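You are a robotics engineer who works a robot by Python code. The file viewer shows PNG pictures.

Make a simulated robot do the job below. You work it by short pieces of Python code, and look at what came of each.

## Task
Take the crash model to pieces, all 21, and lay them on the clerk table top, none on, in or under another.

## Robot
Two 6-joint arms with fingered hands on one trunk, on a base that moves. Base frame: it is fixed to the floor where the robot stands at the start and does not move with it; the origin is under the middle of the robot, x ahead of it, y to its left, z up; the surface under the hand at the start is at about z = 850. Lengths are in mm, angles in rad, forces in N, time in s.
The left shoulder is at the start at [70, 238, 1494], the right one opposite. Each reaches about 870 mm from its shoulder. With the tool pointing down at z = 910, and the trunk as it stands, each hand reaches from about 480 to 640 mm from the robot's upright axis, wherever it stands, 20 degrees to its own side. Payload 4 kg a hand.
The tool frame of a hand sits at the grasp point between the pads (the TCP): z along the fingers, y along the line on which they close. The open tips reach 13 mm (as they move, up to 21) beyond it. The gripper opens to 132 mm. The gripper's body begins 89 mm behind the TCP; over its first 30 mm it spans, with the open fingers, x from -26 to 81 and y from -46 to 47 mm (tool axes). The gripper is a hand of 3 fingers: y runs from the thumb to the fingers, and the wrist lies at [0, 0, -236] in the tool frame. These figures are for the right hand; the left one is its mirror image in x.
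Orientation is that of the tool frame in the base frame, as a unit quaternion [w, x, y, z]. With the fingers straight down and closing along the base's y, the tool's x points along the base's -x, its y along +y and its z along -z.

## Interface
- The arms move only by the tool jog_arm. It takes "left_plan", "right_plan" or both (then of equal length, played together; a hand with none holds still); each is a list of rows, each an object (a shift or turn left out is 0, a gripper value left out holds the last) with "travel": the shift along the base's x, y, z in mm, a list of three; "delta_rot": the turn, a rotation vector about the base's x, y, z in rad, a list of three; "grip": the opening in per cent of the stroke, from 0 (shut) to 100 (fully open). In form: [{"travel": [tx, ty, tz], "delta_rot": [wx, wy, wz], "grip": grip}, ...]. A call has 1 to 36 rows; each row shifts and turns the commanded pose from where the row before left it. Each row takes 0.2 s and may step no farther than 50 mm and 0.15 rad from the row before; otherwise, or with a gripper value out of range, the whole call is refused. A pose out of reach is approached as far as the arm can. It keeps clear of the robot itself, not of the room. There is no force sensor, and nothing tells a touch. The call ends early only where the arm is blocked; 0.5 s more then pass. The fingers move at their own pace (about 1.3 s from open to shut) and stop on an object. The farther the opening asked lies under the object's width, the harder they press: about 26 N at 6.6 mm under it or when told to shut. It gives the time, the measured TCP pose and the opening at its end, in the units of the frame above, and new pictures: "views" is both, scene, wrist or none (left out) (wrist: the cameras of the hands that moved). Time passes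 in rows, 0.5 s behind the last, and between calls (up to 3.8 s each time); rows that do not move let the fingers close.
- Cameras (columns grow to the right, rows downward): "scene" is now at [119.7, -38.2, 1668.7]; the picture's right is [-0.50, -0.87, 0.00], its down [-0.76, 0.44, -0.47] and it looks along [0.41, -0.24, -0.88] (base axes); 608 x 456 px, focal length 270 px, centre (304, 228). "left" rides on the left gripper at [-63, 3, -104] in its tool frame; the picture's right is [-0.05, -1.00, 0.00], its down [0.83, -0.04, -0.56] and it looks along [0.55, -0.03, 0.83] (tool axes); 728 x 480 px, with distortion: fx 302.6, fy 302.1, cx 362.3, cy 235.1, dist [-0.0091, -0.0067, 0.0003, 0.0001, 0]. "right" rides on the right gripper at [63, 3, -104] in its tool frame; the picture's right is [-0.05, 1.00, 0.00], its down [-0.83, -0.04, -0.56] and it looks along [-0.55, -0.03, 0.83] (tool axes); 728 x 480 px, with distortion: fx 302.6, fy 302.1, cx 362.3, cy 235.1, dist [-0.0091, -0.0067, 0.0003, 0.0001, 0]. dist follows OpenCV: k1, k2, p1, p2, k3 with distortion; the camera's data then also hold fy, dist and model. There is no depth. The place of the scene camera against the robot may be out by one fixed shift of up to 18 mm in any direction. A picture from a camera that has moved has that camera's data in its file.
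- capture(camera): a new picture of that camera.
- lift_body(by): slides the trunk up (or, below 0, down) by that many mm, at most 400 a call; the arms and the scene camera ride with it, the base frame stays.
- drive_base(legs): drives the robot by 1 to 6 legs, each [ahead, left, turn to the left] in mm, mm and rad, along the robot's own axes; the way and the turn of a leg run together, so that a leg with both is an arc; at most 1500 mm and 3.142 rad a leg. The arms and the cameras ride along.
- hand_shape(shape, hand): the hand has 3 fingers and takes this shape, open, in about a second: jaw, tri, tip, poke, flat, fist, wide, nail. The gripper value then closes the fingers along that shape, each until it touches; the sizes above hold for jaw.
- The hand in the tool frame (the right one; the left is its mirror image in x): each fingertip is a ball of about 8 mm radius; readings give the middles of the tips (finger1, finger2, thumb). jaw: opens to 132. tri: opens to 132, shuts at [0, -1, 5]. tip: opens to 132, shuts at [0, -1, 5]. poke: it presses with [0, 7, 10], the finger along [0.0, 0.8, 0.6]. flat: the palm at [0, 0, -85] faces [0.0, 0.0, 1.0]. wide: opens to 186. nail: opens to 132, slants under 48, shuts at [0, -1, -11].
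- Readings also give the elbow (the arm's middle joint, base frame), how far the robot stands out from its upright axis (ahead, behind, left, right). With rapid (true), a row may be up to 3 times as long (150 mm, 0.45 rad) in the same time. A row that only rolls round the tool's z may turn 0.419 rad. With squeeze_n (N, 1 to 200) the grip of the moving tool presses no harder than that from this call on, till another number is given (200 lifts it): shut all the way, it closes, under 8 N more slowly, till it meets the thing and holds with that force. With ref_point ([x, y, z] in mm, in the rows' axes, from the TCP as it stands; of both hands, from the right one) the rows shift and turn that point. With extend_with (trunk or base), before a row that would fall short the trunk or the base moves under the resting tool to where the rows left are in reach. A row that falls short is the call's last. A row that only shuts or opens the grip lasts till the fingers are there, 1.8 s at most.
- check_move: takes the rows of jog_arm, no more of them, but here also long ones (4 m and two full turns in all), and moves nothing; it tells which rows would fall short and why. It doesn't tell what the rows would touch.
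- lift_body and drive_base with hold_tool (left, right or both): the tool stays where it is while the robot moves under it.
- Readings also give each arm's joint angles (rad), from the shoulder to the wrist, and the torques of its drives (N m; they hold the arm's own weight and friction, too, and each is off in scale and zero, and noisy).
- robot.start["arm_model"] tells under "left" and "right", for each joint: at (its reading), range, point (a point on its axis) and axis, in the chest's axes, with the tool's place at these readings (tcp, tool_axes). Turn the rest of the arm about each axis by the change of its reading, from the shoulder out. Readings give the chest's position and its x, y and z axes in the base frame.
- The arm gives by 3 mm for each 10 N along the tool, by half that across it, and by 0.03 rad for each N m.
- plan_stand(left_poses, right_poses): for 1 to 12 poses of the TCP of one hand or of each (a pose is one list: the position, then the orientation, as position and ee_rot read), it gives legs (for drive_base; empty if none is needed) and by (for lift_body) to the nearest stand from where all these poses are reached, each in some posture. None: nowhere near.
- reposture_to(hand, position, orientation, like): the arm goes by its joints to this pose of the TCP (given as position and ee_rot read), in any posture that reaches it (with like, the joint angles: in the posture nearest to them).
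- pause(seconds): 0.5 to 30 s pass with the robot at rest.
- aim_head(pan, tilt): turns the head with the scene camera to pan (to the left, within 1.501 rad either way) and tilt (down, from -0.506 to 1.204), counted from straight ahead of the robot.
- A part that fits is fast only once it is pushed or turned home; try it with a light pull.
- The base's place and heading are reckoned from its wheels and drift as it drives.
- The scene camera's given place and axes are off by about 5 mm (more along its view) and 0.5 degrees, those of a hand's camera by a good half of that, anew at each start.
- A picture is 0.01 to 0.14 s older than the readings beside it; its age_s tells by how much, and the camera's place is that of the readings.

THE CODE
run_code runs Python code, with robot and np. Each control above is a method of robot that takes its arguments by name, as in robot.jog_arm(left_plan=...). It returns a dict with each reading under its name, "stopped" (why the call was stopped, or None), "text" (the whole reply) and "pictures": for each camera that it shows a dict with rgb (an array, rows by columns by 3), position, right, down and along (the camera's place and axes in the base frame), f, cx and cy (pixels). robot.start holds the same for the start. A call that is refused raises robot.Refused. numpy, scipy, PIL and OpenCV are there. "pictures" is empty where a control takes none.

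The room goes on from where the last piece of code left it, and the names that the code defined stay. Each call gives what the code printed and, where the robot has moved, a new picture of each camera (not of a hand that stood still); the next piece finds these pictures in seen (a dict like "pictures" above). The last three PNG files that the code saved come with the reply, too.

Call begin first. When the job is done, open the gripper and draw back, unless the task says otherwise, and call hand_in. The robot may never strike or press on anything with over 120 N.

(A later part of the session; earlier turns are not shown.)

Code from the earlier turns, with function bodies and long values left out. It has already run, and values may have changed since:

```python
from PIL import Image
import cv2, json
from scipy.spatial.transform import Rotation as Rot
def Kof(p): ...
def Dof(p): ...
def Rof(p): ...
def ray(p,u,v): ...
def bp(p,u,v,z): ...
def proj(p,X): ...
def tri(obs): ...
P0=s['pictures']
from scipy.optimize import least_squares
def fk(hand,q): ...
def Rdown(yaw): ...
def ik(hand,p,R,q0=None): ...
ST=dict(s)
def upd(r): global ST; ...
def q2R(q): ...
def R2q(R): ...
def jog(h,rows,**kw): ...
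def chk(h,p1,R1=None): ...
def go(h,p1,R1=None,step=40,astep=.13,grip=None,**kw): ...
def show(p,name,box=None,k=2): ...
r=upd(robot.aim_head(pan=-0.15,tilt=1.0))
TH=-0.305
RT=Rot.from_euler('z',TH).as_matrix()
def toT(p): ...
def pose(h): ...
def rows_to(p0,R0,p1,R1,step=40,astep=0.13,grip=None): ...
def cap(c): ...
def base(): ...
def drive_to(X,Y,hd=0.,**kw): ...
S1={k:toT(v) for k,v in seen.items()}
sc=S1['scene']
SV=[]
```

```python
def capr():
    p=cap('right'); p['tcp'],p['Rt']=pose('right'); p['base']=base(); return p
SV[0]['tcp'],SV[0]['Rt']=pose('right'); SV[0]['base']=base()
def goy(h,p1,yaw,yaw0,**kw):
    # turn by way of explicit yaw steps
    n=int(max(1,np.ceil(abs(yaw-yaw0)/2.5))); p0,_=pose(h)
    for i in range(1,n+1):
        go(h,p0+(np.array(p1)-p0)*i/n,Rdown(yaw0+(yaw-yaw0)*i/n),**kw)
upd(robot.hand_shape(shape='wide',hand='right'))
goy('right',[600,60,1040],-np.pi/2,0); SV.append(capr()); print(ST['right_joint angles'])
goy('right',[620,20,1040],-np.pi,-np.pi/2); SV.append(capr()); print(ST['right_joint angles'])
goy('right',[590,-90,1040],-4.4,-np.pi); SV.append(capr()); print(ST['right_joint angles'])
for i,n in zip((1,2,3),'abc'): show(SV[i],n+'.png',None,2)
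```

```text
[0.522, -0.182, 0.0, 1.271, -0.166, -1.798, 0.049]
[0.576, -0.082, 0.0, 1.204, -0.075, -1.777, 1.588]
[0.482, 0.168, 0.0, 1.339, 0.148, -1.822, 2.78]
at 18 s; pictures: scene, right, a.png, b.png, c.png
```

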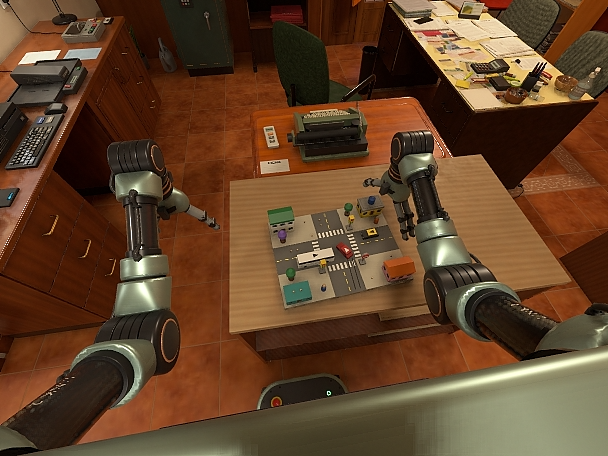

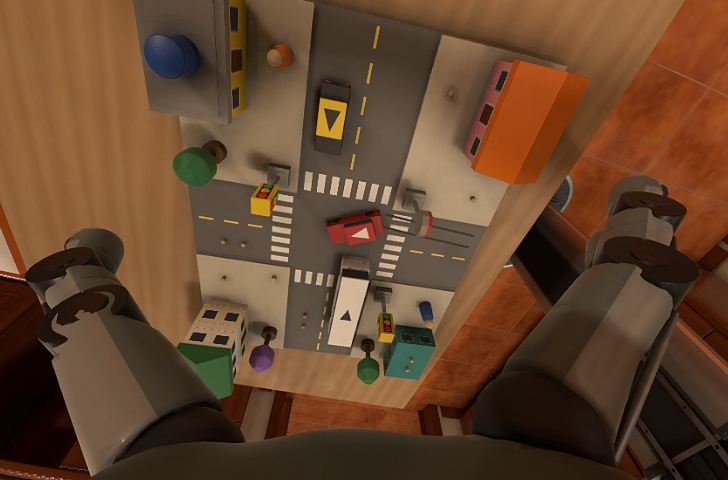

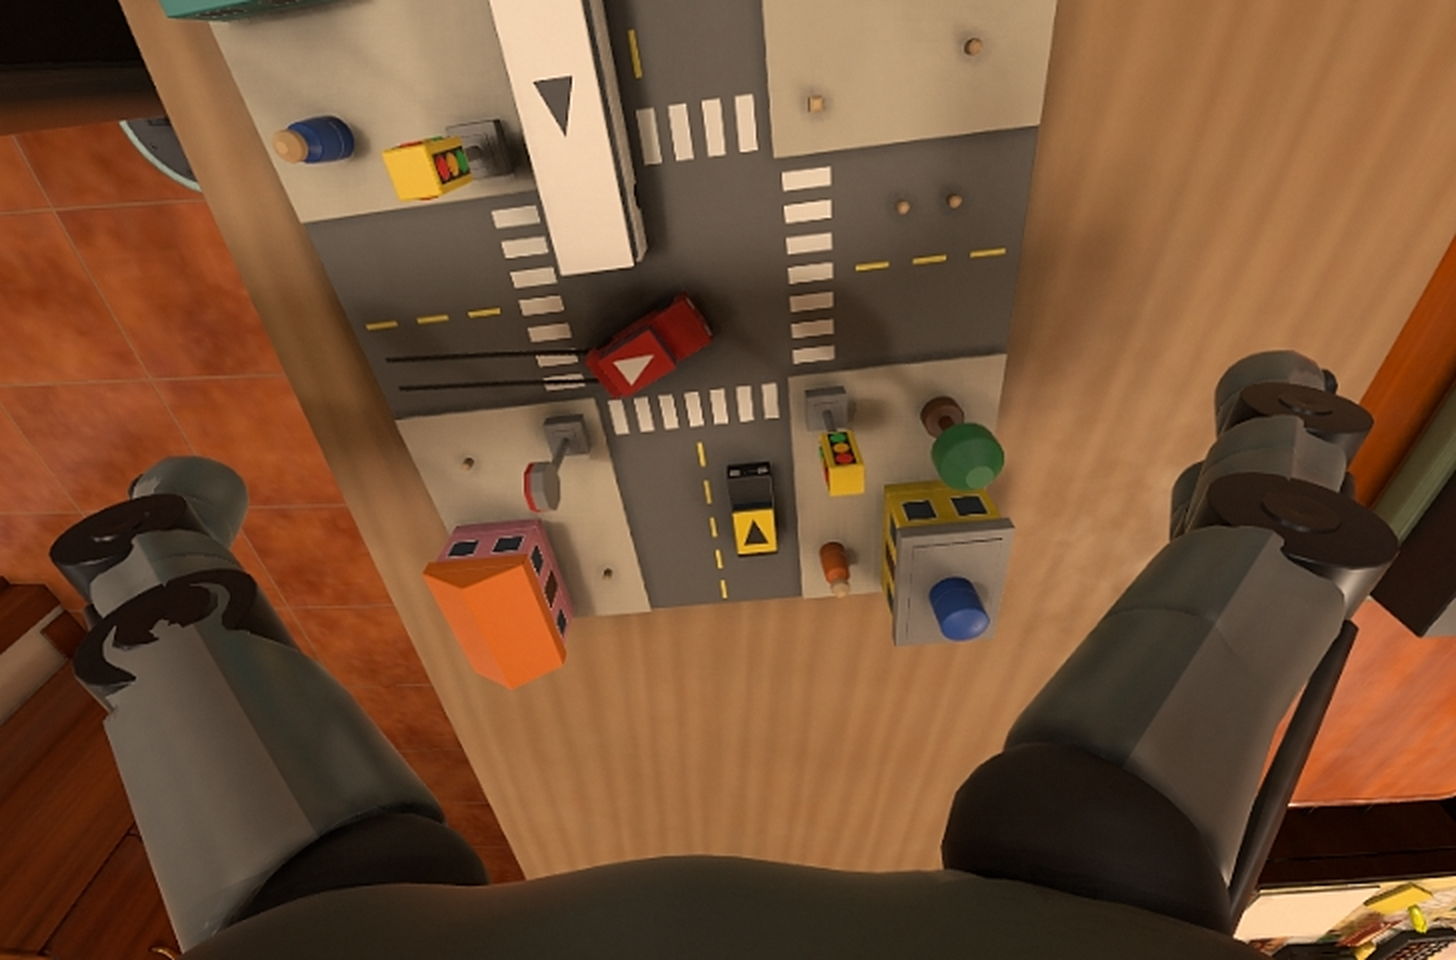

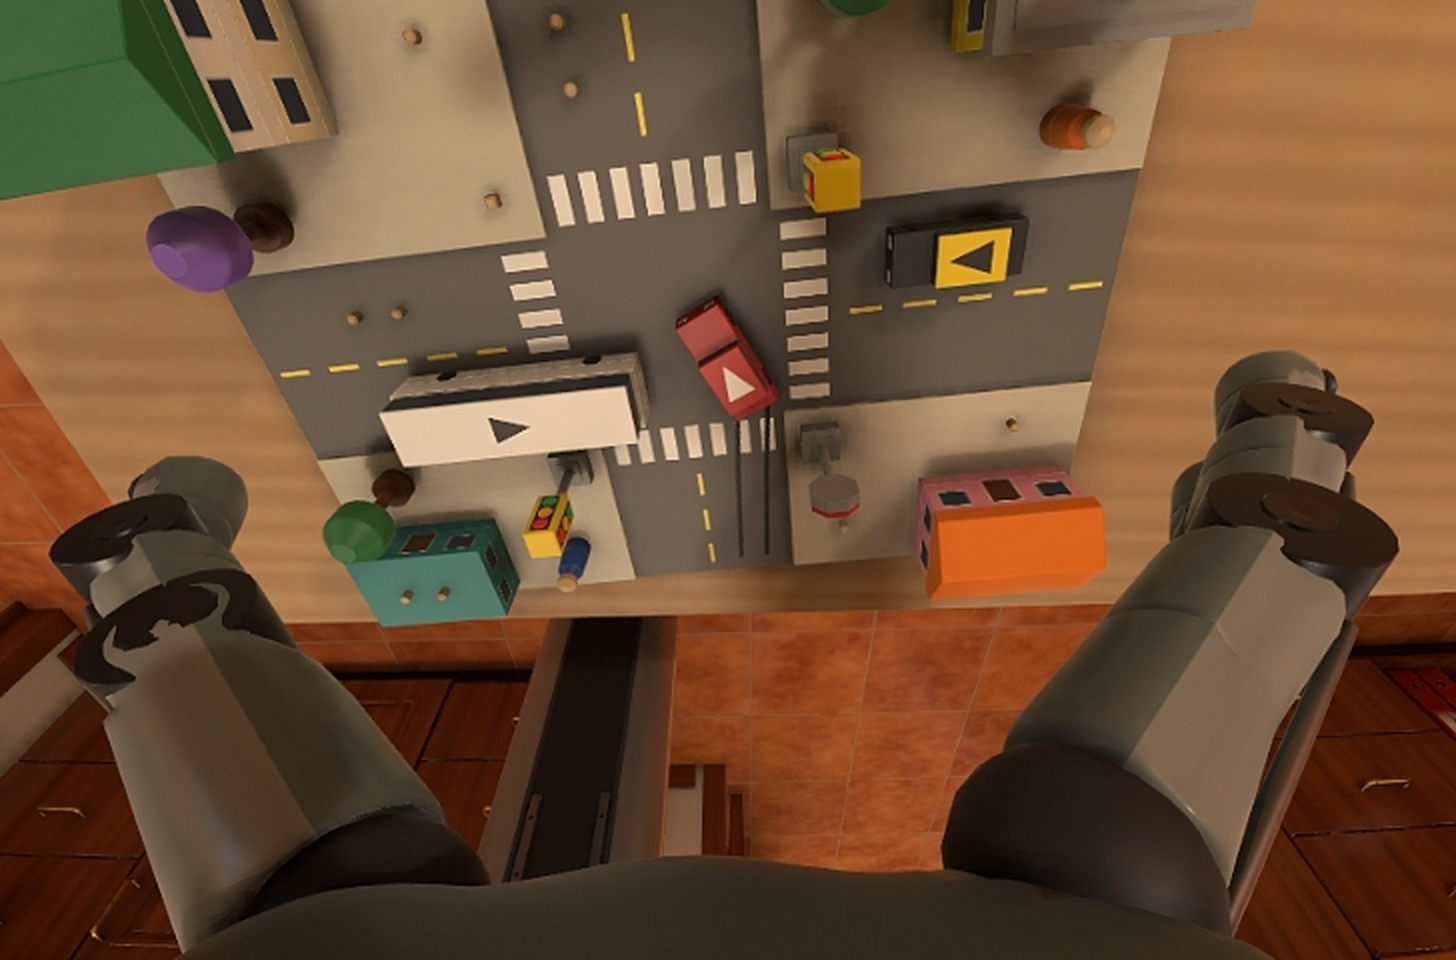

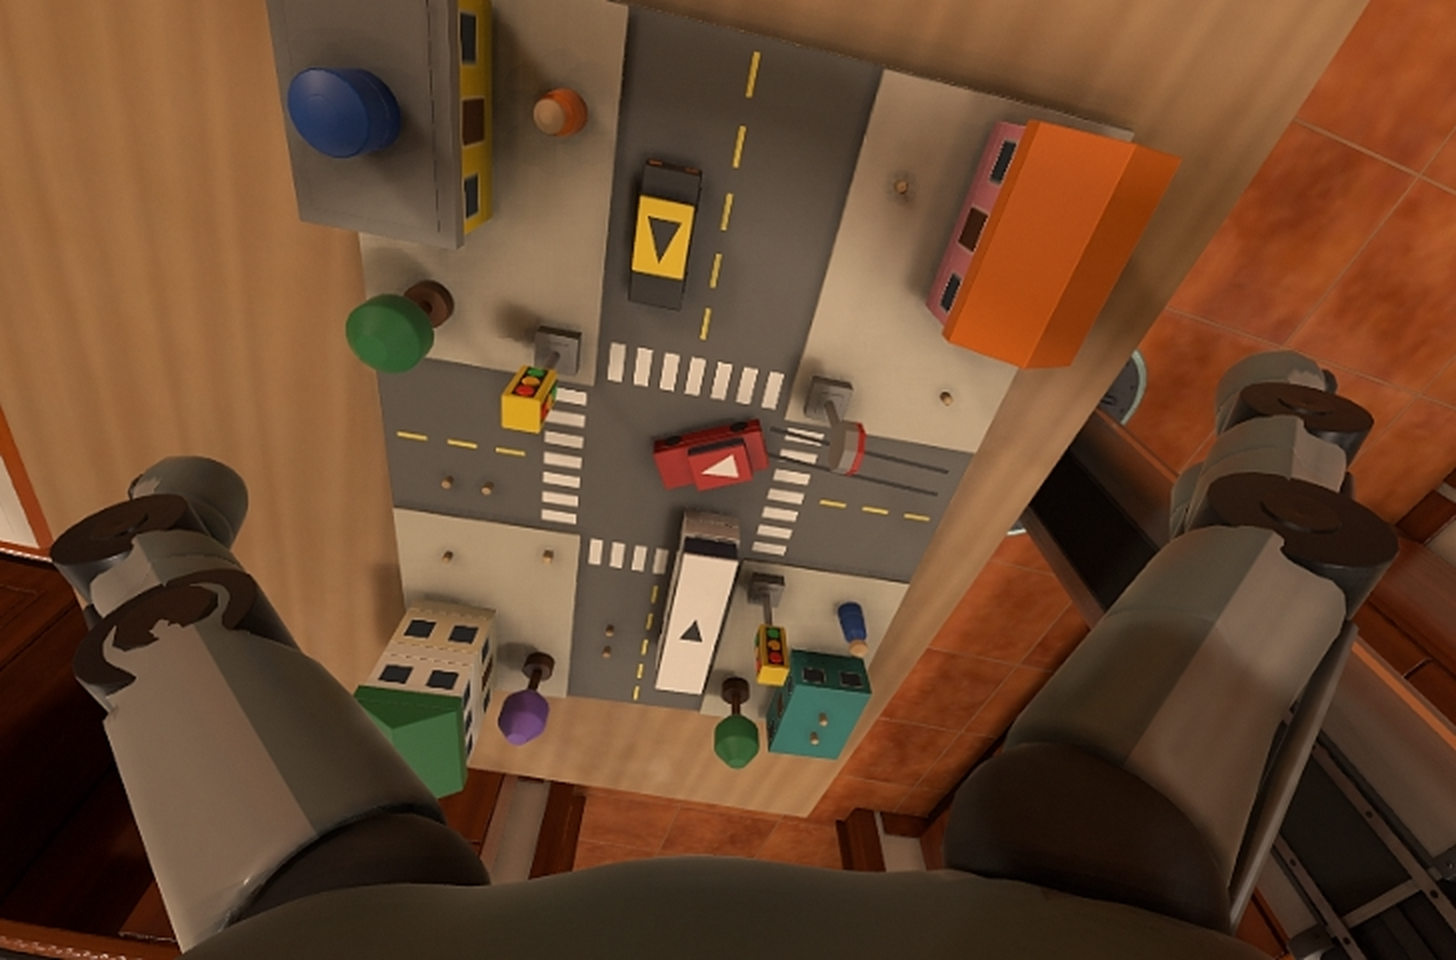

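```python
def blobs(p):
    rgb=p['rgb'].astype(float); hsv=cv2.cvtColor(p['rgb'],cv2.COLOR_RGB2HSV).astype(int)
    out=[]
    g=rgb[...,:2].mean(2)
    bg=cv2.morphologyEx(g.astype(np.float32),cv2.MORPH_OPEN,np.ones((21,21),np.uint8))
    th=g-bg
    m=((th>45)&(bg<125)).astype(np.uint8)
    n,lab,st,ce=cv2.connectedComponentsWithStats(m,connectivity=4)
    for i in range(1,n):
        if 12<st[i,4]<450:
            mm=cv2.dilate((lab==i).astype(np.uint8),np.ones((3,3),np.uint8))>0
            ring=(cv2.dilate(mm.astype(np.uint8),np.ones((3,3),np.uint8))>0)&~mm&(m==0)
            if ring.sum()<5: continue
            if hsv[...,1][ring].mean()>90: continue
            w=np.clip(g-np.median(g[ring]),0,None)*mm
            ys,xs=np.nonzero(mm); ww=w[ys,xs]
            out.append((float((xs*ww).sum()/ww.sum()),float((ys*ww).sum()/ww.sum()),int(st[i,4])))
    return out
def ortho(p,z,box=(380,800,-230,290),k=2):
    # picture up = +X, picture left = +Y
    X=np.arange(box[1],box[0],-1/k); Y=np.arange(box[3],box[2],-1/k)
    XX,YY=np.meshgrid(X,Y,indexing='ij'); P=np.stack([XX,YY,np.full_like(XX,z)],-1)
    c=(P-p['position'])@Rof(p).T
    x=c[...,0]/c[...,2]; y=c[...,1]/c[...,2]; r2=x*x+y*y; D=Dof(p); K=Kof(p)
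    f=1+D[0]*r2+D[1]*r2*r2
    u=K[0,0]*(x*f+2*D[2]*x*y+D[3]*(r2+2*x*x))+K[0,2]; v=K[1,1]*(y*f+D[2]*(r2+2*y*y)+2*D[3]*x*y)+K[1,2]
    bad=(c[...,2]<1)|(r2>3); u[bad]=-10
    return cv2.remap(p['rgb'],u.astype(np.float32),v.astype(np.float32),cv2.INTER_CUBIC)
B=[blobs(p) for p in SV]
print([len(b) for b in B])
for z in (850,855,860,865,870):
    W=[np.array([bp(p,u,v,z)[:2] for u,v,a in b]) for p,b in zip(SV,B)]
    d=[]
    for i in range(4):
        for j in range(i):
            D=np.linalg.norm(W[i][:,None]-W[j][None],axis=2).min(1); d.append(np.median(D))
    print(z,np.array(d))
Image.fromarray(np.vstack([np.hstack([ortho(SV[0],860,k=1.5),ortho(SV[1],860,k=1.5)]),np.hstack([ortho(SV[2],860,k=1.5),ortho(SV[3],860,k=1.5)])])).save('a.png')
```

```text
[27, 16, 25, 30]
850 [ 9.9 15.8 29.6 11.2 16.9 11.7]
855 [ 8.  14.4 29.4  9.2 13.6  9.4]
860 [ 7.3 12.1 29.3  7.7 14.   8. ]
865 [ 7.8 11.  29.4  6.  17.2  7.8]
870 [ 9.4 11.2 29.7  4.5 19.4  8.9]
at 18 s; pictures: a.png
```

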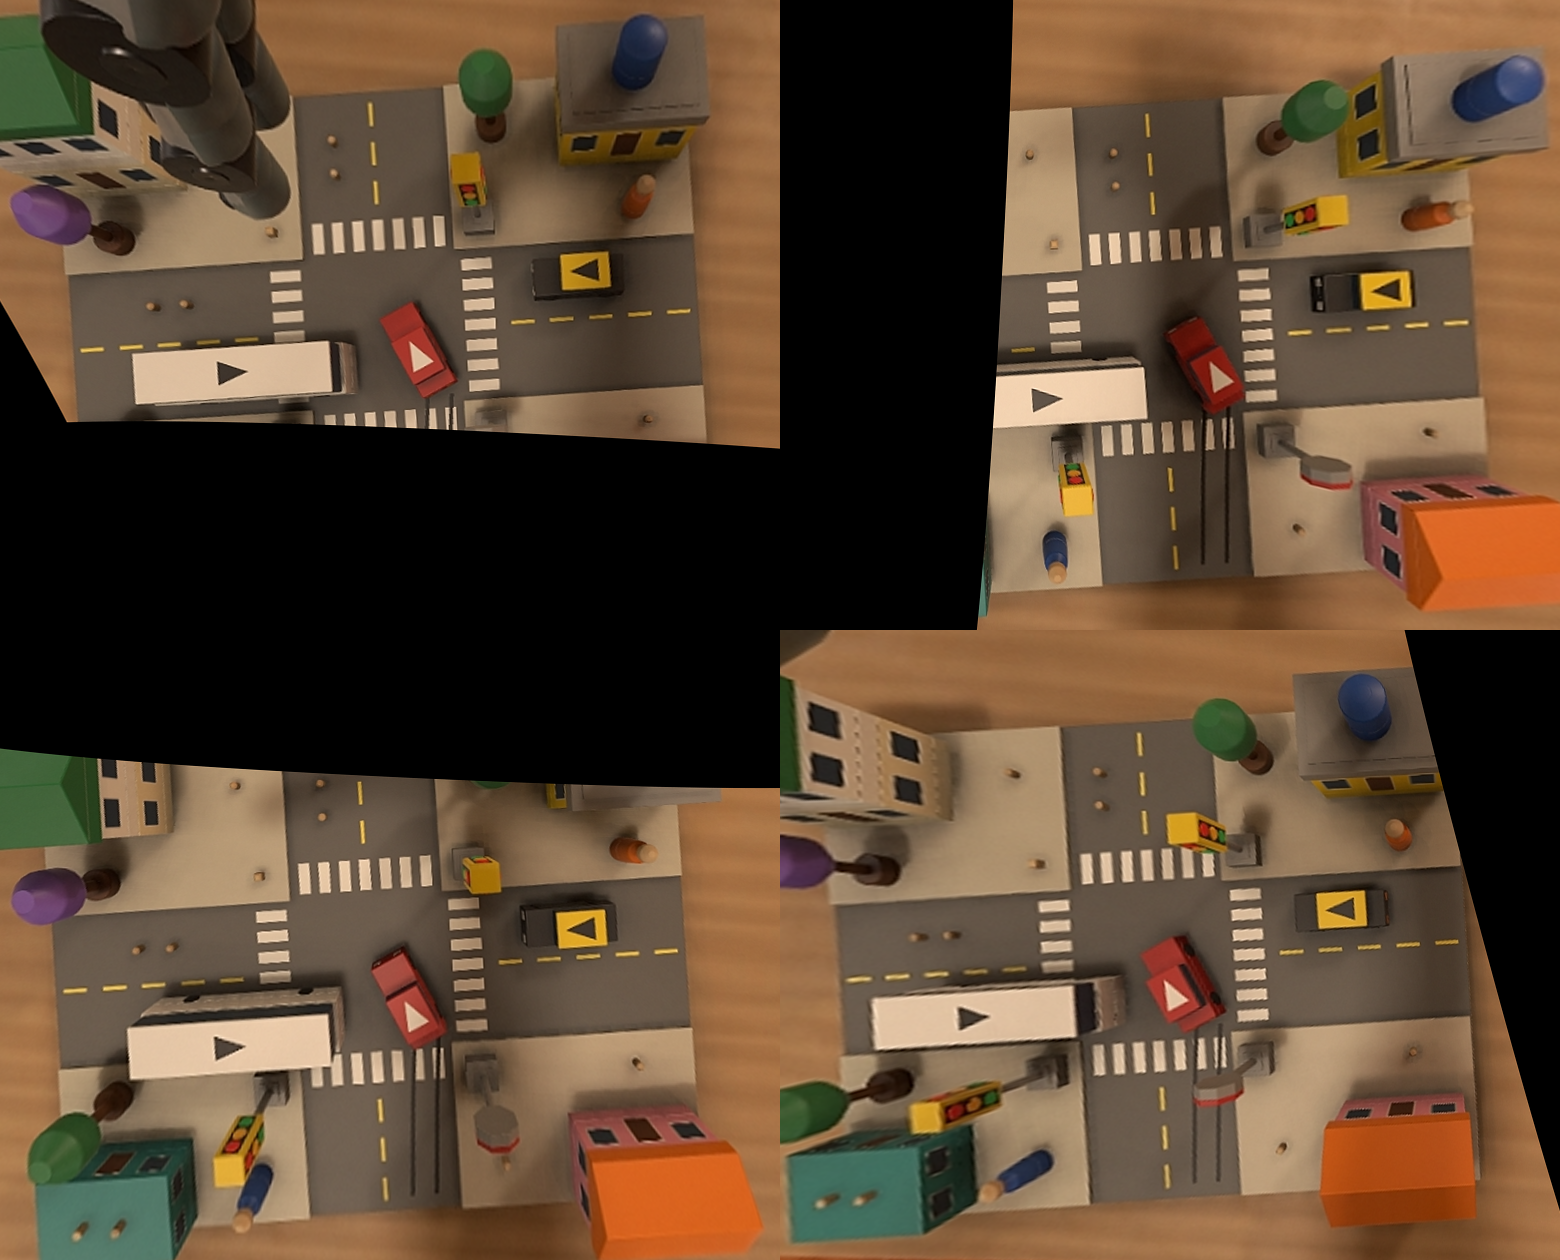

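```python
off=np.array([[319,239],[315,249],[304,248],[307,239]],float); off-=off.mean(0)
offW=np.c_[-off[:,1],-off[:,0]]/1.5
W=[np.array([bp(p,u,v,860)[:2] for u,v,a in b])-o for p,b,o in zip(SV,B,offW)]
# cluster
cl=[]
for i,w in enumerate(W):
    for j,x in enumerate(w):
        if not(390<x[0]<760 and -190<x[1]<260): continue
        for c in cl:
            if np.linalg.norm(np.mean([W[a][b] for a,b in c],0)-x)<5 and all(a!=i for a,b in c): c.append((i,j));break
        else: cl.append([(i,j)])
cl=[c for c in cl if len(c)>=2]; print(len(cl),[len(c) for c in cl])
def corr(p,he,d=None):
    q=dict(p); R=Rof(p)
    pos=p['position']+R.T@he[:3]; R2=Rot.from_rotvec(he[3:6]).as_matrix().T@R
    if d is not None:
        pos=pos+d[:3]; R2=R2@Rot.from_rotvec(d[3:]).as_matrix().T
    q['position']=pos; q['right'],q['down'],q['along']=R2; return q
def fproj(p,X):
    c=(np.atleast_2d(X)-p['position'])@Rof(p).T
    x=c[:,0]/c[:,2]; y=c[:,1]/c[:,2]; r2=x*x+y*y; D=Dof(p); K=Kof(p); f=1+D[0]*r2+D[1]*r2*r2
    return np.c_[K[0,0]*(x*f+2*D[2]*x*y+D[3]*(r2+2*x*x))+K[0,2],K[1,1]*(y*f+D[2]*(r2+2*y*y)+2*D[3]*x*y)+K[1,2]]
def BA(SV,B,cl,X0):
    nv=len(SV)
    ob=[[(k,B[a][b][:2]) for k,c in enumerate(cl) for a,b in c if a==i] for i in range(nv)]
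    def f(x):
        he=x[:6]; z=x[6]; d=x[7:7+6*nv].reshape(nv,6); X=x[7+6*nv:].reshape(-1,2); r=[]
        for i in range(nv):
            q=corr(SV[i],he,d[i]); k=[a for a,b in ob[i]]
            r.append(((fproj(q,np.c_[X[k],np.full(len(k),z)])-np.array([b for a,b in ob[i]]))/0.3).ravel())
        r+= [(d[:,:3]/0.7).ravel(),(d[:,3:]/0.002).ravel(),he[:3]/4,he[3:]/0.007]
        return np.concatenate(r)
    x0=np.r_[np.zeros(6),860,np.zeros(6*nv),X0.ravel()]
    r=least_squares(f,x0,loss='soft_l1',f_scale=2,x_scale='jac')
    return r
X0=np.array([np.mean([W[a][b] for a,b in c],0) for c in cl])
r=BA(SV,B,cl,X0); x=r.x
cov=np.linalg.inv(r.jac.T@r.jac); sd=np.sqrt(np.diag(cov))
with np.printoptions(precision=4): print(x[:7],sd[:7]); print(x[7:31].reshape(4,6)); print(np.median(abs(r.fun))*.3)
for p in SV: print(p['Rt'].T@(p['position']-p['tcp']))
```

```text
29 [2, 2, 3, 2, 2, 2, 3, 3, 4, 3, 4, 2, 4, 3, 2, 4, 4, 4, 3, 2, 2, 2, 3, 2, 2, 2, 2, 2, 2]
[  4.1709  -1.2145  -0.8543   0.0055  -0.001   -0.0016 858.9591] [0.8448 2.4931 3.4399 0.0024 0.0035 0.0051 4.9982]
[[-0.3357  0.1739  2.2343 -0.0005  0.0003 -0.0008]
 [ 0.1921 -0.1462  0.1627 -0.0001 -0.0002  0.001 ]
 [-0.1856 -0.0827 -1.4402 -0.0011 -0.003  -0.0009]
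 [ 0.3288  0.0554 -0.355   0.0028 -0.0003  0.0008]]
0.1011217236558224
[  62.9    1.9 -104.8]
[  61.6    0.8 -104. ]
[  60.1    3.4 -104.7]
[  62.1    5.2 -103.3]
at 18 s; pictures: none, as the robot has not moved
```

```python
r=robot.capture(camera='right'); print(r.keys()); print(r['text'])
def capr():
    r=robot.capture(camera='right'); p=toT(r['pictures']['right'])
    if 'right_position' in r: upd(r)
    p['tcp'],p['Rt']=pose('right'); p['base']=base(); return p
def Rt(yaw,tilt=0,roll=0): return Rdown(yaw)@Rot.from_rotvec([0,tilt,0]).as_matrix()@Rot.from_rotvec([roll,0,0]).as_matrix()
for P,R in [([560,0,1080],Rt(-np.pi,0.45)),([640,20,1020],Rt(-np.pi,-0.3)),([590,0,1100],Rt(-np.pi/2,0.5)),([590,60,1030],Rt(-np.pi/2,-0.3)),([560,20,1030],Rt(0,-.35)),([520,20,1060],Rt(0,.3))]:
    q,e=ik('right',np.array(P)-[base()[0]+5,base()[1],1493],R,ST['right_joint angles']); 
    with np.printoptions(precision=2): print(P,R[:,2],q,round(e,1))
```

```text
dict_keys(['stopped', 'text', 'taken', 'pictures'])
taken
[560, 0, 1080] [ 0.43  0.   -0.9 ] [ 0.09 -0.05  0.    1.95 -0.05 -1.59  1.55] 0.0
[640, 20, 1020] [-0.3  -0.   -0.96] [ 1.08 -0.05  0.    0.19 -0.01 -1.53  1.62] 10.8
[590, 0, 1100] [-0.    0.48 -0.88] [ 0.51  0.25  0.    1.37  0.75 -1.87  0.11] 0.0
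[590, 60, 1030] [ 0.   -0.3  -0.96] [ 0.5  -0.31  0.    1.2  -0.58 -1.74  0.07] 0.0
[560, 20, 1030] [ 0.34  0.   -0.94] [ 0.11 -0.2   0.    1.77  2.86  1.52  1.53] 17.7
[520, 20, 1060] [-0.3   0.   -0.96] [ 0.15 -0.4   0.    2.   -0.96 -2.01  3.  ] 284.1
at 18 s; pictures: none, as the robot has not moved
```

```python
def reach(h,p1,R1=None):
    t=chk(h,p1,R1)['text']; ok='every row is in reach' in t
    if not ok: print(t.split('\n')[0])
    return ok
def settle(): return upd(robot.pause(seconds=0.5))
def capr(wait=True):
    if wait: settle()
    p=toT(robot.capture(camera='right')['pictures']['right'])
    p['tcp'],p['Rt']=pose('right'); p['base']=base(); return p
for P,R in [([600,-60,1100],Rt(-4.4,0.4)),([560,0,1080],Rt(-np.pi,0.45)),([600,20,1020],Rt(-np.pi,-0.25)),([590,60,1030],Rt(-np.pi/2,-0.3)),([590,20,1100],Rt(-np.pi/2,0.5)),([600,20,1030],Rt(-0.5,-.2)),([560,0,1040],Rt(0,.25))]:
    if reach('right',P,R):
        go('right',P,R); p=capr(); SV.append(p); print(p['tcp'],p['Rt'].T@(p['position']-p['tcp']),ST['right_joint angles'])
print(len(SV))
show(SV[-1],'a.png',None,2)
```

```text
[ 600.   -57.5 1101.5] [  63.8    5.4 -102.7] [0.452, -0.131, 0.0, 1.529, -0.524, -1.827, 2.697]
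[ 558.6   -0.9 1080. ] [  62.     4.3 -103.5] [0.093, -0.082, 0.0, 1.946, -0.084, -1.59, 1.552]
[ 601.2   19.7 1019.9] [  62.9    3.1 -102.8] [0.752, -0.068, 0.0, 0.817, -0.033, -1.813, 1.616]
right hand would fall short: row 9, 10, 11 (row 9: the arm would meet the robot's body; short by 4.0 mm and 0.14 rad; no clear posture reaches the last pose from here; it does with the base 0.0 mm ahead and 100.0 to the left; it does with the tool turned by [0.227, 0.122, -0.052] rad about the base axes; with extend_with the robot looks for a place from which the rows are in reach)
[ 589.6   19.7 1098.2] [  61.8    4.5 -104.8] [0.503, 0.185, 0.0, 1.398, 0.702, -1.874, 0.127]
[ 601.4   20.9 1030.8] [  63.9    1.9 -104.6] [0.374, -0.161, 0.0, 1.459, -0.25, -1.658, -1.079]
[ 558.6   -0.6 1039.7] [  62.4    4.  -104.6] [0.567, -0.042, 0.0, 1.197, -0.033, -2.009, -1.562]
10
at 34 s; pictures: scene, right, a.png
```

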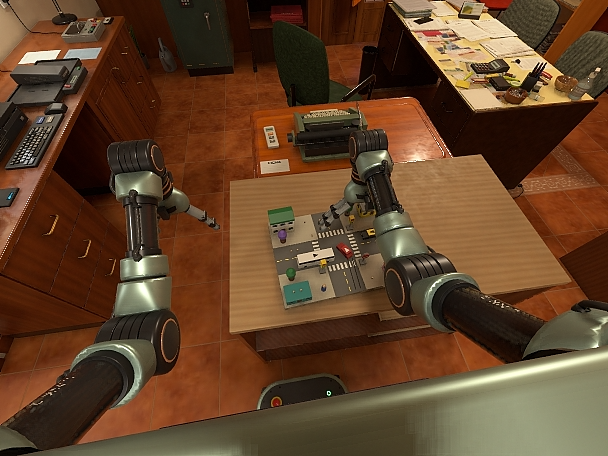

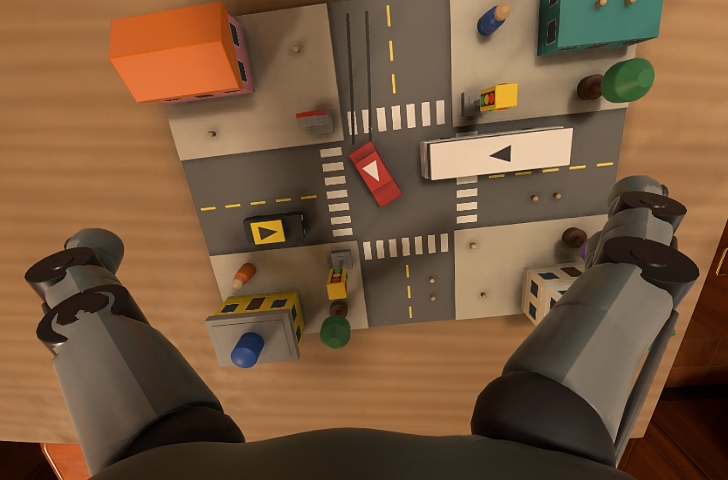

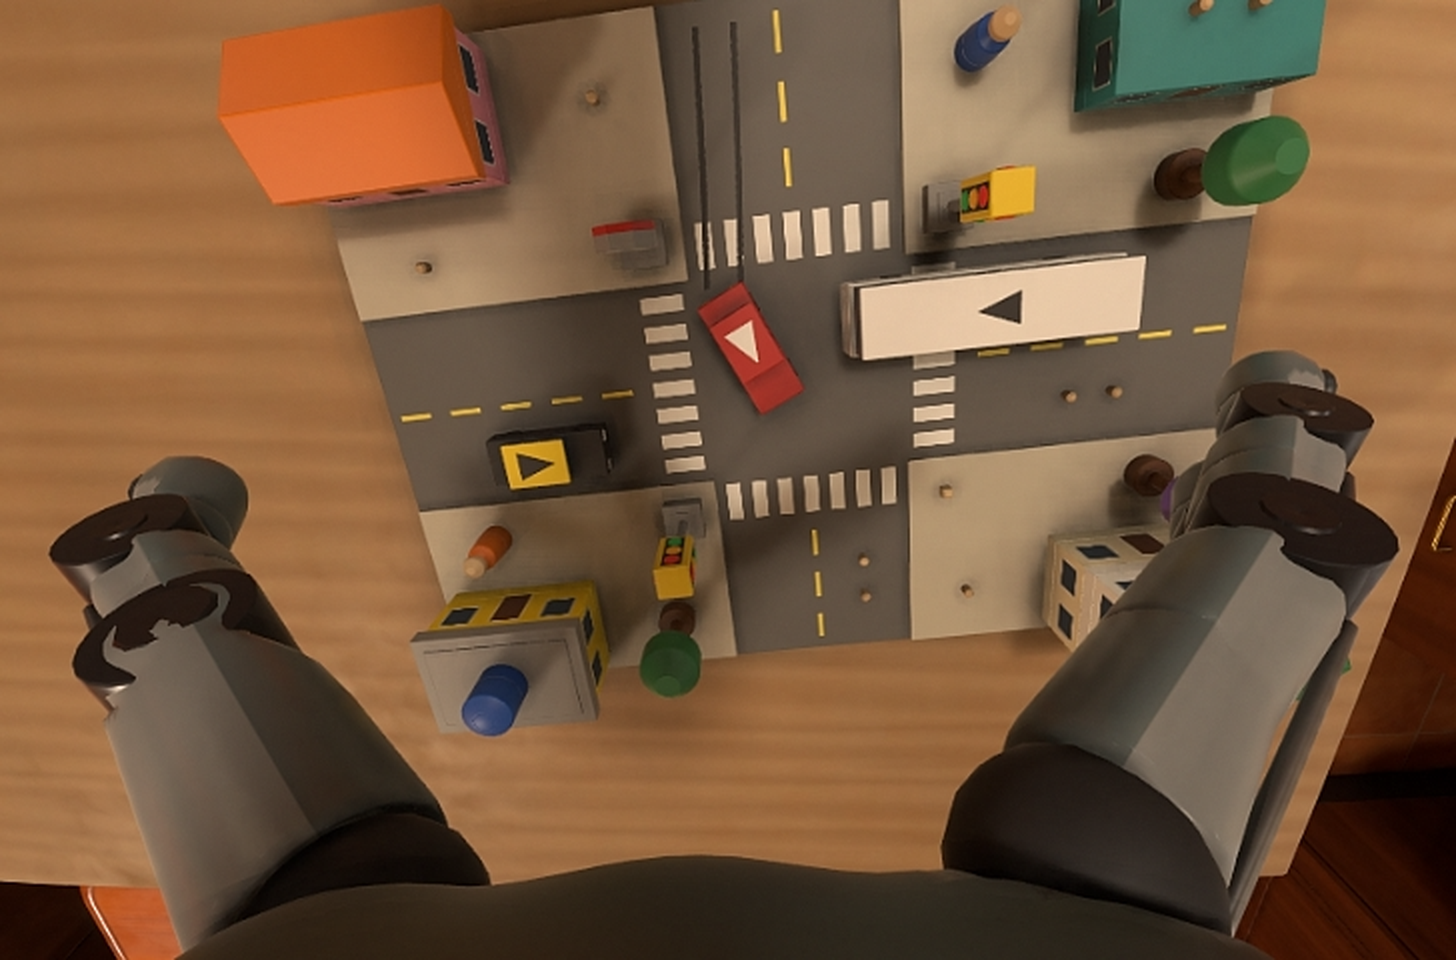

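```python
HE=x[:6].copy(); ZB=x[6]
B=[blobs(p) for p in SV]
def cluster(SV,B,HE,ZB,tol=4):
    W=[np.array([bp(corr(p,HE),u,v,ZB)[:2] for u,v,a in b]) for p,b in zip(SV,B)]
    cl=[]
    for i,w in enumerate(W):
        for j,x in enumerate(w):
            if not(390<x[0]<760 and -190<x[1]<260): continue
            for c in cl:
                if np.linalg.norm(np.mean([W[a][b] for a,b in c],0)-x)<tol and all(a!=i for a,b in c): c.append((i,j));break
            else: cl.append([(i,j)])
    cl=[c for c in cl if len(c)>=4]
    return cl,np.array([np.mean([W[a][b] for a,b in c],0) for c in cl])
for it in range(2):
    cl,X0=cluster(SV,B,HE,ZB); print(len(cl),[len(c) for c in cl])
    r=BA(SV,B,cl,X0); x=r.x; HE=x[:6].copy(); ZB=x[6]
    sd=np.sqrt(np.diag(np.linalg.inv(r.jac.T@r.jac)))
    with np.printoptions(precision=4): print(x[:7],sd[:7]); print(np.median(abs(r.fun))*.3)
DV=x[7:7+6*len(SV)].reshape(-1,6); MAP=x[7+6*len(SV):].reshape(-1,2)
with np.printoptions(precision=4): print(DV)
print(MAP)
```

```text
21 [4, 4, 4, 4, 5, 8, 9, 9, 9, 7, 7, 5, 6, 7, 4, 4, 4, 4, 5, 4, 5]
[  4.5821   0.1177  -6.9105   0.0012  -0.003   -0.0014 862.8958] [0.5775 0.8666 1.4388 0.0018 0.0021 0.0033 1.8239]
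0.11543549246449203
25 [5, 6, 6, 4, 4, 6, 9, 10, 10, 4, 9, 8, 8, 6, 4, 4, 4, 7, 7, 5, 5, 4, 5, 4, 5]
[  3.8028   1.8333  -7.3612   0.0046  -0.001    0.001  864.3703] [0.5333 0.7758 1.3835 0.0015 0.002  0.0032 1.7521]
0.10161381026904338
[[-0.5828  0.312   3.7265 -0.0028 -0.0003 -0.0028]
 [ 0.6089 -0.1349  0.0202 -0.0003 -0.0014  0.0015]
 [-0.023  -0.0248 -1.2359 -0.0013 -0.0027 -0.0017]
 [ 0.2644  0.1618  0.1801  0.0016 -0.0002  0.0011]
 [ 0.123  -0.0296  0.1614  0.0008  0.     -0.0001]
 [ 0.1027 -0.1165 -0.2577 -0.0004  0.0001 -0.0001]
 [ 0.1838  0.0671  0.4409 -0.0004  0.0007  0.0009]
 [-0.8315 -0.4568 -0.2782  0.0013  0.0004  0.0005]
 [ 0.2555  0.24   -0.3032  0.0008 -0.0013 -0.0007]
 [-0.2027 -0.0299 -0.3517 -0.0005  0.0011  0.0018]]
[[514.7   6.2]
 [514.1  21.1]
 [513.2  34.8]
 [512.9  48.2]
 [540.6 -28.6]
 [564.7 236.8]
 [586.9 104. ]
 [600.7 104.9]
 [614.  105.7]
 [608.7 -23.9]
 [639.3  83.5]
 [640.1  70.1]
 [641.   56.4]
 [642.   43. ]
 [642.5  29.2]
 [642.8  15.7]
 [643.5   2. ]
 [510.   75. ]
 [511.4  61.8]
 [568.2 184.7]
 [566.5 210.2]
 [512.3  48.2]
 [484.8  32.8]
 [432.4  29.6]
 [458.8  31.1]]
at 34 s; pictures: none, as the robot has not moved
```

```python
def blobs2(p,z,box=(380,800,-230,290),k=2):
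    im=ortho(p,z,box,k); g=im[...,:2].astype(np.float32).mean(2); hsv=cv2.cvtColor(im,cv2.COLOR_RGB2HSV)
    valid=cv2.erode((im.sum(2)>0).astype(np.uint8),np.ones((9,9),np.uint8))>0
    bg=cv2.morphologyEx(cv2.GaussianBlur(g,(0,0),1),cv2.MORPH_OPEN,np.ones((27,27),np.uint8))
    m=((g>bg*1.45+8)&(bg<125)&valid).astype(np.uint8)
    n,lab,st,ce=cv2.connectedComponentsWithStats(m,connectivity=4); out=[]
    for i in range(1,n):
        if not 80<st[i,4]<950: continue
        ys,xs=np.nonzero(lab==i); (cx,cy),(w,h),a=cv2.minAreaRect(np.c_[xs,ys].astype(np.float32)); w,h=sorted((w/k,h/k))
        kind=None
        if 6<w<10.5 and 18<h<22.5 and st[i,4]>.8*w*h*k*k: kind='s'
        if 1.2<w<4.5 and 13<h<17.5: kind='d'
        if not kind: continue
        X=np.array([box[1]-ys.mean()/k,box[3]-xs.mean()/k,z]); uv=fproj(p,X)[0]
        if 6<uv[0]<722 and 6<uv[1]<474: out.append((uv[0],uv[1],kind))
    return out
for it in range(2):
    B=[blobs2(corr(p,HE),ZB) for p in SV]; print([len(b) for b in B])
    cl,X0=cluster(SV[1:],B[1:],HE,ZB,5); print(len(cl),[len(c) for c in cl])
    r=BA(SV[1:],B[1:],cl,X0); x=r.x; HE=x[:6].copy(); ZB=x[6]
    sd=np.sqrt(np.diag(np.linalg.inv(r.jac.T@r.jac)))
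    with np.printoptions(precision=4): print(x[:7],sd[:7]); print(np.median(abs(r.fun))*.3)
DV=x[7:7+6*9].reshape(-1,6); MAP=x[7+6*9:].reshape(-1,2)
with np.printoptions(precision=4): print(DV)
print(MAP[np.argsort(MAP[:,0])])
```

```text
[33, 34, 35, 39, 42, 39, 30, 40, 25, 39]
39 [7, 8, 8, 7, 7, 8, 9, 9, 9, 9, 8, 9, 9, 9, 9, 8, 9, 9, 9, 9, 9, 9, 8, 9, 9, 9, 8, 8, 8, 8, 6, 8, 8, 8, 7, 7, 7, 4, 6]
[  2.3461   1.3592  -6.4307   0.0037   0.0037   0.0017 864.7746] [0.4195 0.6325 1.3803 0.001  0.0016 0.0027 1.6802]
0.04892705846398826
[33, 35, 35, 39, 40, 39, 29, 39, 25, 38]
39 [7, 8, 8, 7, 7, 8, 9, 9, 9, 9, 8, 9, 9, 9, 9, 9, 8, 9, 9, 9, 9, 9, 8, 9, 9, 9, 8, 8, 8, 7, 6, 8, 8, 8, 7, 7, 7, 4, 5]
[  2.4138   1.1916  -6.4709   0.0033   0.0035   0.0016 864.6266] [0.4206 0.6338 1.3806 0.001  0.0016 0.0027 1.676 ]
0.046797188601253696
[[ 0.3981 -0.1249  0.4994 -0.0002 -0.0015  0.0009]
 [ 0.2845 -0.3643 -1.0697 -0.0003 -0.0017 -0.0009]
 [ 0.1094  0.2195  0.637   0.0012 -0.001   0.0012]
 [ 0.1062  0.5728  0.0077 -0.     -0.0001  0.0002]
 [-0.1112  0.1109  0.5123 -0.001   0.0004 -0.0005]
 [ 0.2076 -0.4194  0.4139 -0.      0.0015 -0.0009]
 [-0.9176 -0.1019 -0.0811 -0.0002  0.0019  0.001 ]
 [ 0.3275  0.2135 -0.908   0.0014 -0.0005 -0.0001]
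 [-0.5636 -0.0884 -0.2469 -0.0003  0.0015  0.    ]]
[[ 432.6   29.2]
 [ 458.8   30.9]
 [ 484.8   32.6]
 [ 510.5   74.8]
 [ 511.4   61.6]
 [ 512.4   47.9]
 [ 513.2   34.6]
 [ 514.1   20.9]
 [ 541.   -28.1]
 [ 554.6  -27.2]
 [ 564.6  235.3]
 [ 566.3  209.1]
 [ 568.   183.5]
 [ 568.   -26.4]
 [ 569.8  157.2]
 [ 571.4  131.4]
 [ 573.8  102.8]
 [ 581.6  -25.5]
 [ 583.3  -53.9]
 [ 584.9  -79.9]
 [ 586.6 -106.2]
 [ 586.7  103.4]
 [ 588.4 -132.1]
 [ 590.  -158.2]
 [ 594.9  -24.7]
 [ 600.3  104.3]
 [ 608.6  -23.7]
 [ 613.6  105.2]
 [ 621.9  -22.8]
 [ 638.7   83.2]
 [ 639.5   69.9]
 [ 640.4   56.2]
 [ 641.2   42.9]
 [ 642.2   29.2]
 [ 643.    15.7]
 [ 643.9    2.2]
 [ 669.9   44.5]
 [ 695.8   46.2]
 [ 722.2   47.9]]
at 34 s; pictures: none, as the robot has not moved
```

```python
BC=np.array([577.3,38.5,0.]); BA_=0.0645
RB=Rot.from_euler('z',BA_).as_matrix()
MAPB=(np.c_[MAP,np.full(len(MAP),ZB)]-BC)@RB     # board frame (z stays)
def toB(p,c=BC,R=RB):
    q=dict(p); q['position']=R.T@(p['position']-c)
    for k in('right','down','along'): q[k]=R.T@p[k]
    return q
V={i+1:toB(corr(SV[i+1],HE,DV[i])) for i in range(9)}
def T2(**kw):
    X,res=tri([(V[int(k[1:])],u/2-.25,v/2-.25) for k,(u,v) in kw.items()]); return X,np.round(np.abs(res).max(),1)
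pts=dict(
 or_ridgeL=dict(v9=(442,82),v1=(460,587),v3=(1028,367)),
 or_ridgeR=dict(v9=(221,113),v1=(513,689),v3=(1135,144)),
 or_eaveFL=dict(v9=(478,180),v1=(530,557),v3=(945,342),v2=(925,511)),
 or_eaveFR=dict(v9=(272,203),v1=(565,660),v3=(1031,120),v2=(1100,497)),
 pink_botFL=dict(v9=(508,183),v1=(541,520),v3=(928,305),v2=(919,479)),
 grey_NL=dict(v9=(581,627),v1=(897,536),v3=(457,248)),
 grey_FL=dict(v9=(598,718),v1=(1013,527),v3=(300,220)),
 grey_NR=dict(v9=(412,641),v1=(895,645)),
 yel_botNL=dict(v9=(595,583),v1=(885,486),v3=(492,220)),
 tank=dict(v9=(488,715),v1=(967,622),v3=(325,108)),
 bus_FR=dict(v9=(862,359),v1=(634,267),v2=(628,386),v3=(685,553)),
 bus_NR=dict(v9=(860,288),v1=(561,276),v2=(638,443),v3=(735,558)),
 bus_FL=dict(v9=(1141,329),v2=(381,413),v3=(656,689)),
 bus_NL=dict(v9=(1145,256),v2=(403,466),v3=(700,694)),
 redtip=dict(v9=(757,362),v1=(653,357),v2=(722,367),v3=(702,473)),
 taxitip=dict(v9=(554,463),v1=(753,520),v2=(951,260),v3=(659,262)),
 o_head=dict(v9=(477,565),v1=(841,588),v2=(1098,127),v3=(552,114)),
 b_head=dict(v9=(1003,22),v1=(290,146),v2=(568,582),v3=(859,649)),
 tl1_top=dict(v9=(674,581),v1=(846,480),v2=(836,190),v3=(521,414)),
 tl2_top=dict(v9=(1014,191),v1=(410,172),v2=(543,543),v3=(772,675)),
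 stop_c=dict(v1=(543,486),v2=(834,497),v3=(848,447)),
 tree1_top=dict(v9=(667,687),v1=(979,471),v3=(372,345)),
 tree2_top=dict(v9=(1291,156),v2=(343,548),v3=(738,762)),
 tree3_top=dict(v2=(168,262),v3=(515,737)),
 teal_pegR=dict(v9=(1205,3),v2=(442,596),v3=(823,722)),
 teal_FR=dict(v9=(1087,110),v2=(487,558),v3=(787,688)),
 gr_eave=dict(v2=(221,161),v3=(461,707)),
 gr_bot=dict(v9=(1050,537),v2=(336,133),v3=(495,610)),
 peg=dict(v9=(946,490),v1=(815,103),v2=(491,200),v3=(547,557)),
 kerb=dict(v9=(909,460),v1=(775,157),v2=(542,237),v3=(579,535)),
)
for n,o in pts.items(): print(n,*T2(**o))
for i,n in zip((4,5,6),'abc'): show(SV[i],n+'.png',None,2)
```

```text
or_ridgeL [-127.4 -121.4  924.2] 1.8
or_ridgeR [-126.5 -203.1  924.8] 1.5
or_eaveFL [ -96.8 -119.9  906.2] 4.0
or_eaveFR [ -98.  -204.4  906.3] 3.1
pink_botFL [-100.4 -123.7  869.4] 1.0
grey_NL [  98.4 -120.4  915.4] 2.0
grey_FL [ 154. -121.  916.] 0.6
grey_NR [  98.4 -201.5  916.9] 0.3
yel_botNL [ 100.7 -122.3  870.4] 1.3
tank [ 128.5 -163.2  937.4] 0.2
bus_FR [-10.3  21.8 901.9] 0.8
bus_NR [-39.5  22.1 901.4] 1.2
bus_FL [-10.4 137.9 903.1] 1.4
bus_NL [-39.4 138.3 902.6] 0.3
redtip [-11.7 -22.1 888.9] 0.6
taxitip [  25.3 -123.9  887.9] 0.5
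o_head [  70.8 -170.7  897.5] 1.6
b_head [-128.2   80.1  899.2] 0.7
tl1_top [ 67.8 -67.6 937.4] 1.3
tl2_top [-68.1  68.7 937. ] 1.0
stop_c [-70.2 -68.1 918.6] 0.8
tree1_top [130.2 -80.1 924.4] 1.4
tree2_top [-70.4 172.7 924.7] 1.2
tree3_top [ 70.6 170.3 927.5] 1.3
teal_pegR [-125.9  151.3  903.4] 0.2
teal_FR [-91.4 107.8 913.6] 3.9
gr_eave [ 98.1 124.6 940.2] 0.9
gr_bot [101.1 124.4 868.8] 0.5
peg [ 68.4  68.8 870.2] 0.5
kerb [ 50.9  51.3 866.9] 1.1
at 34 s; pictures: a.png, b.png, c.png
```

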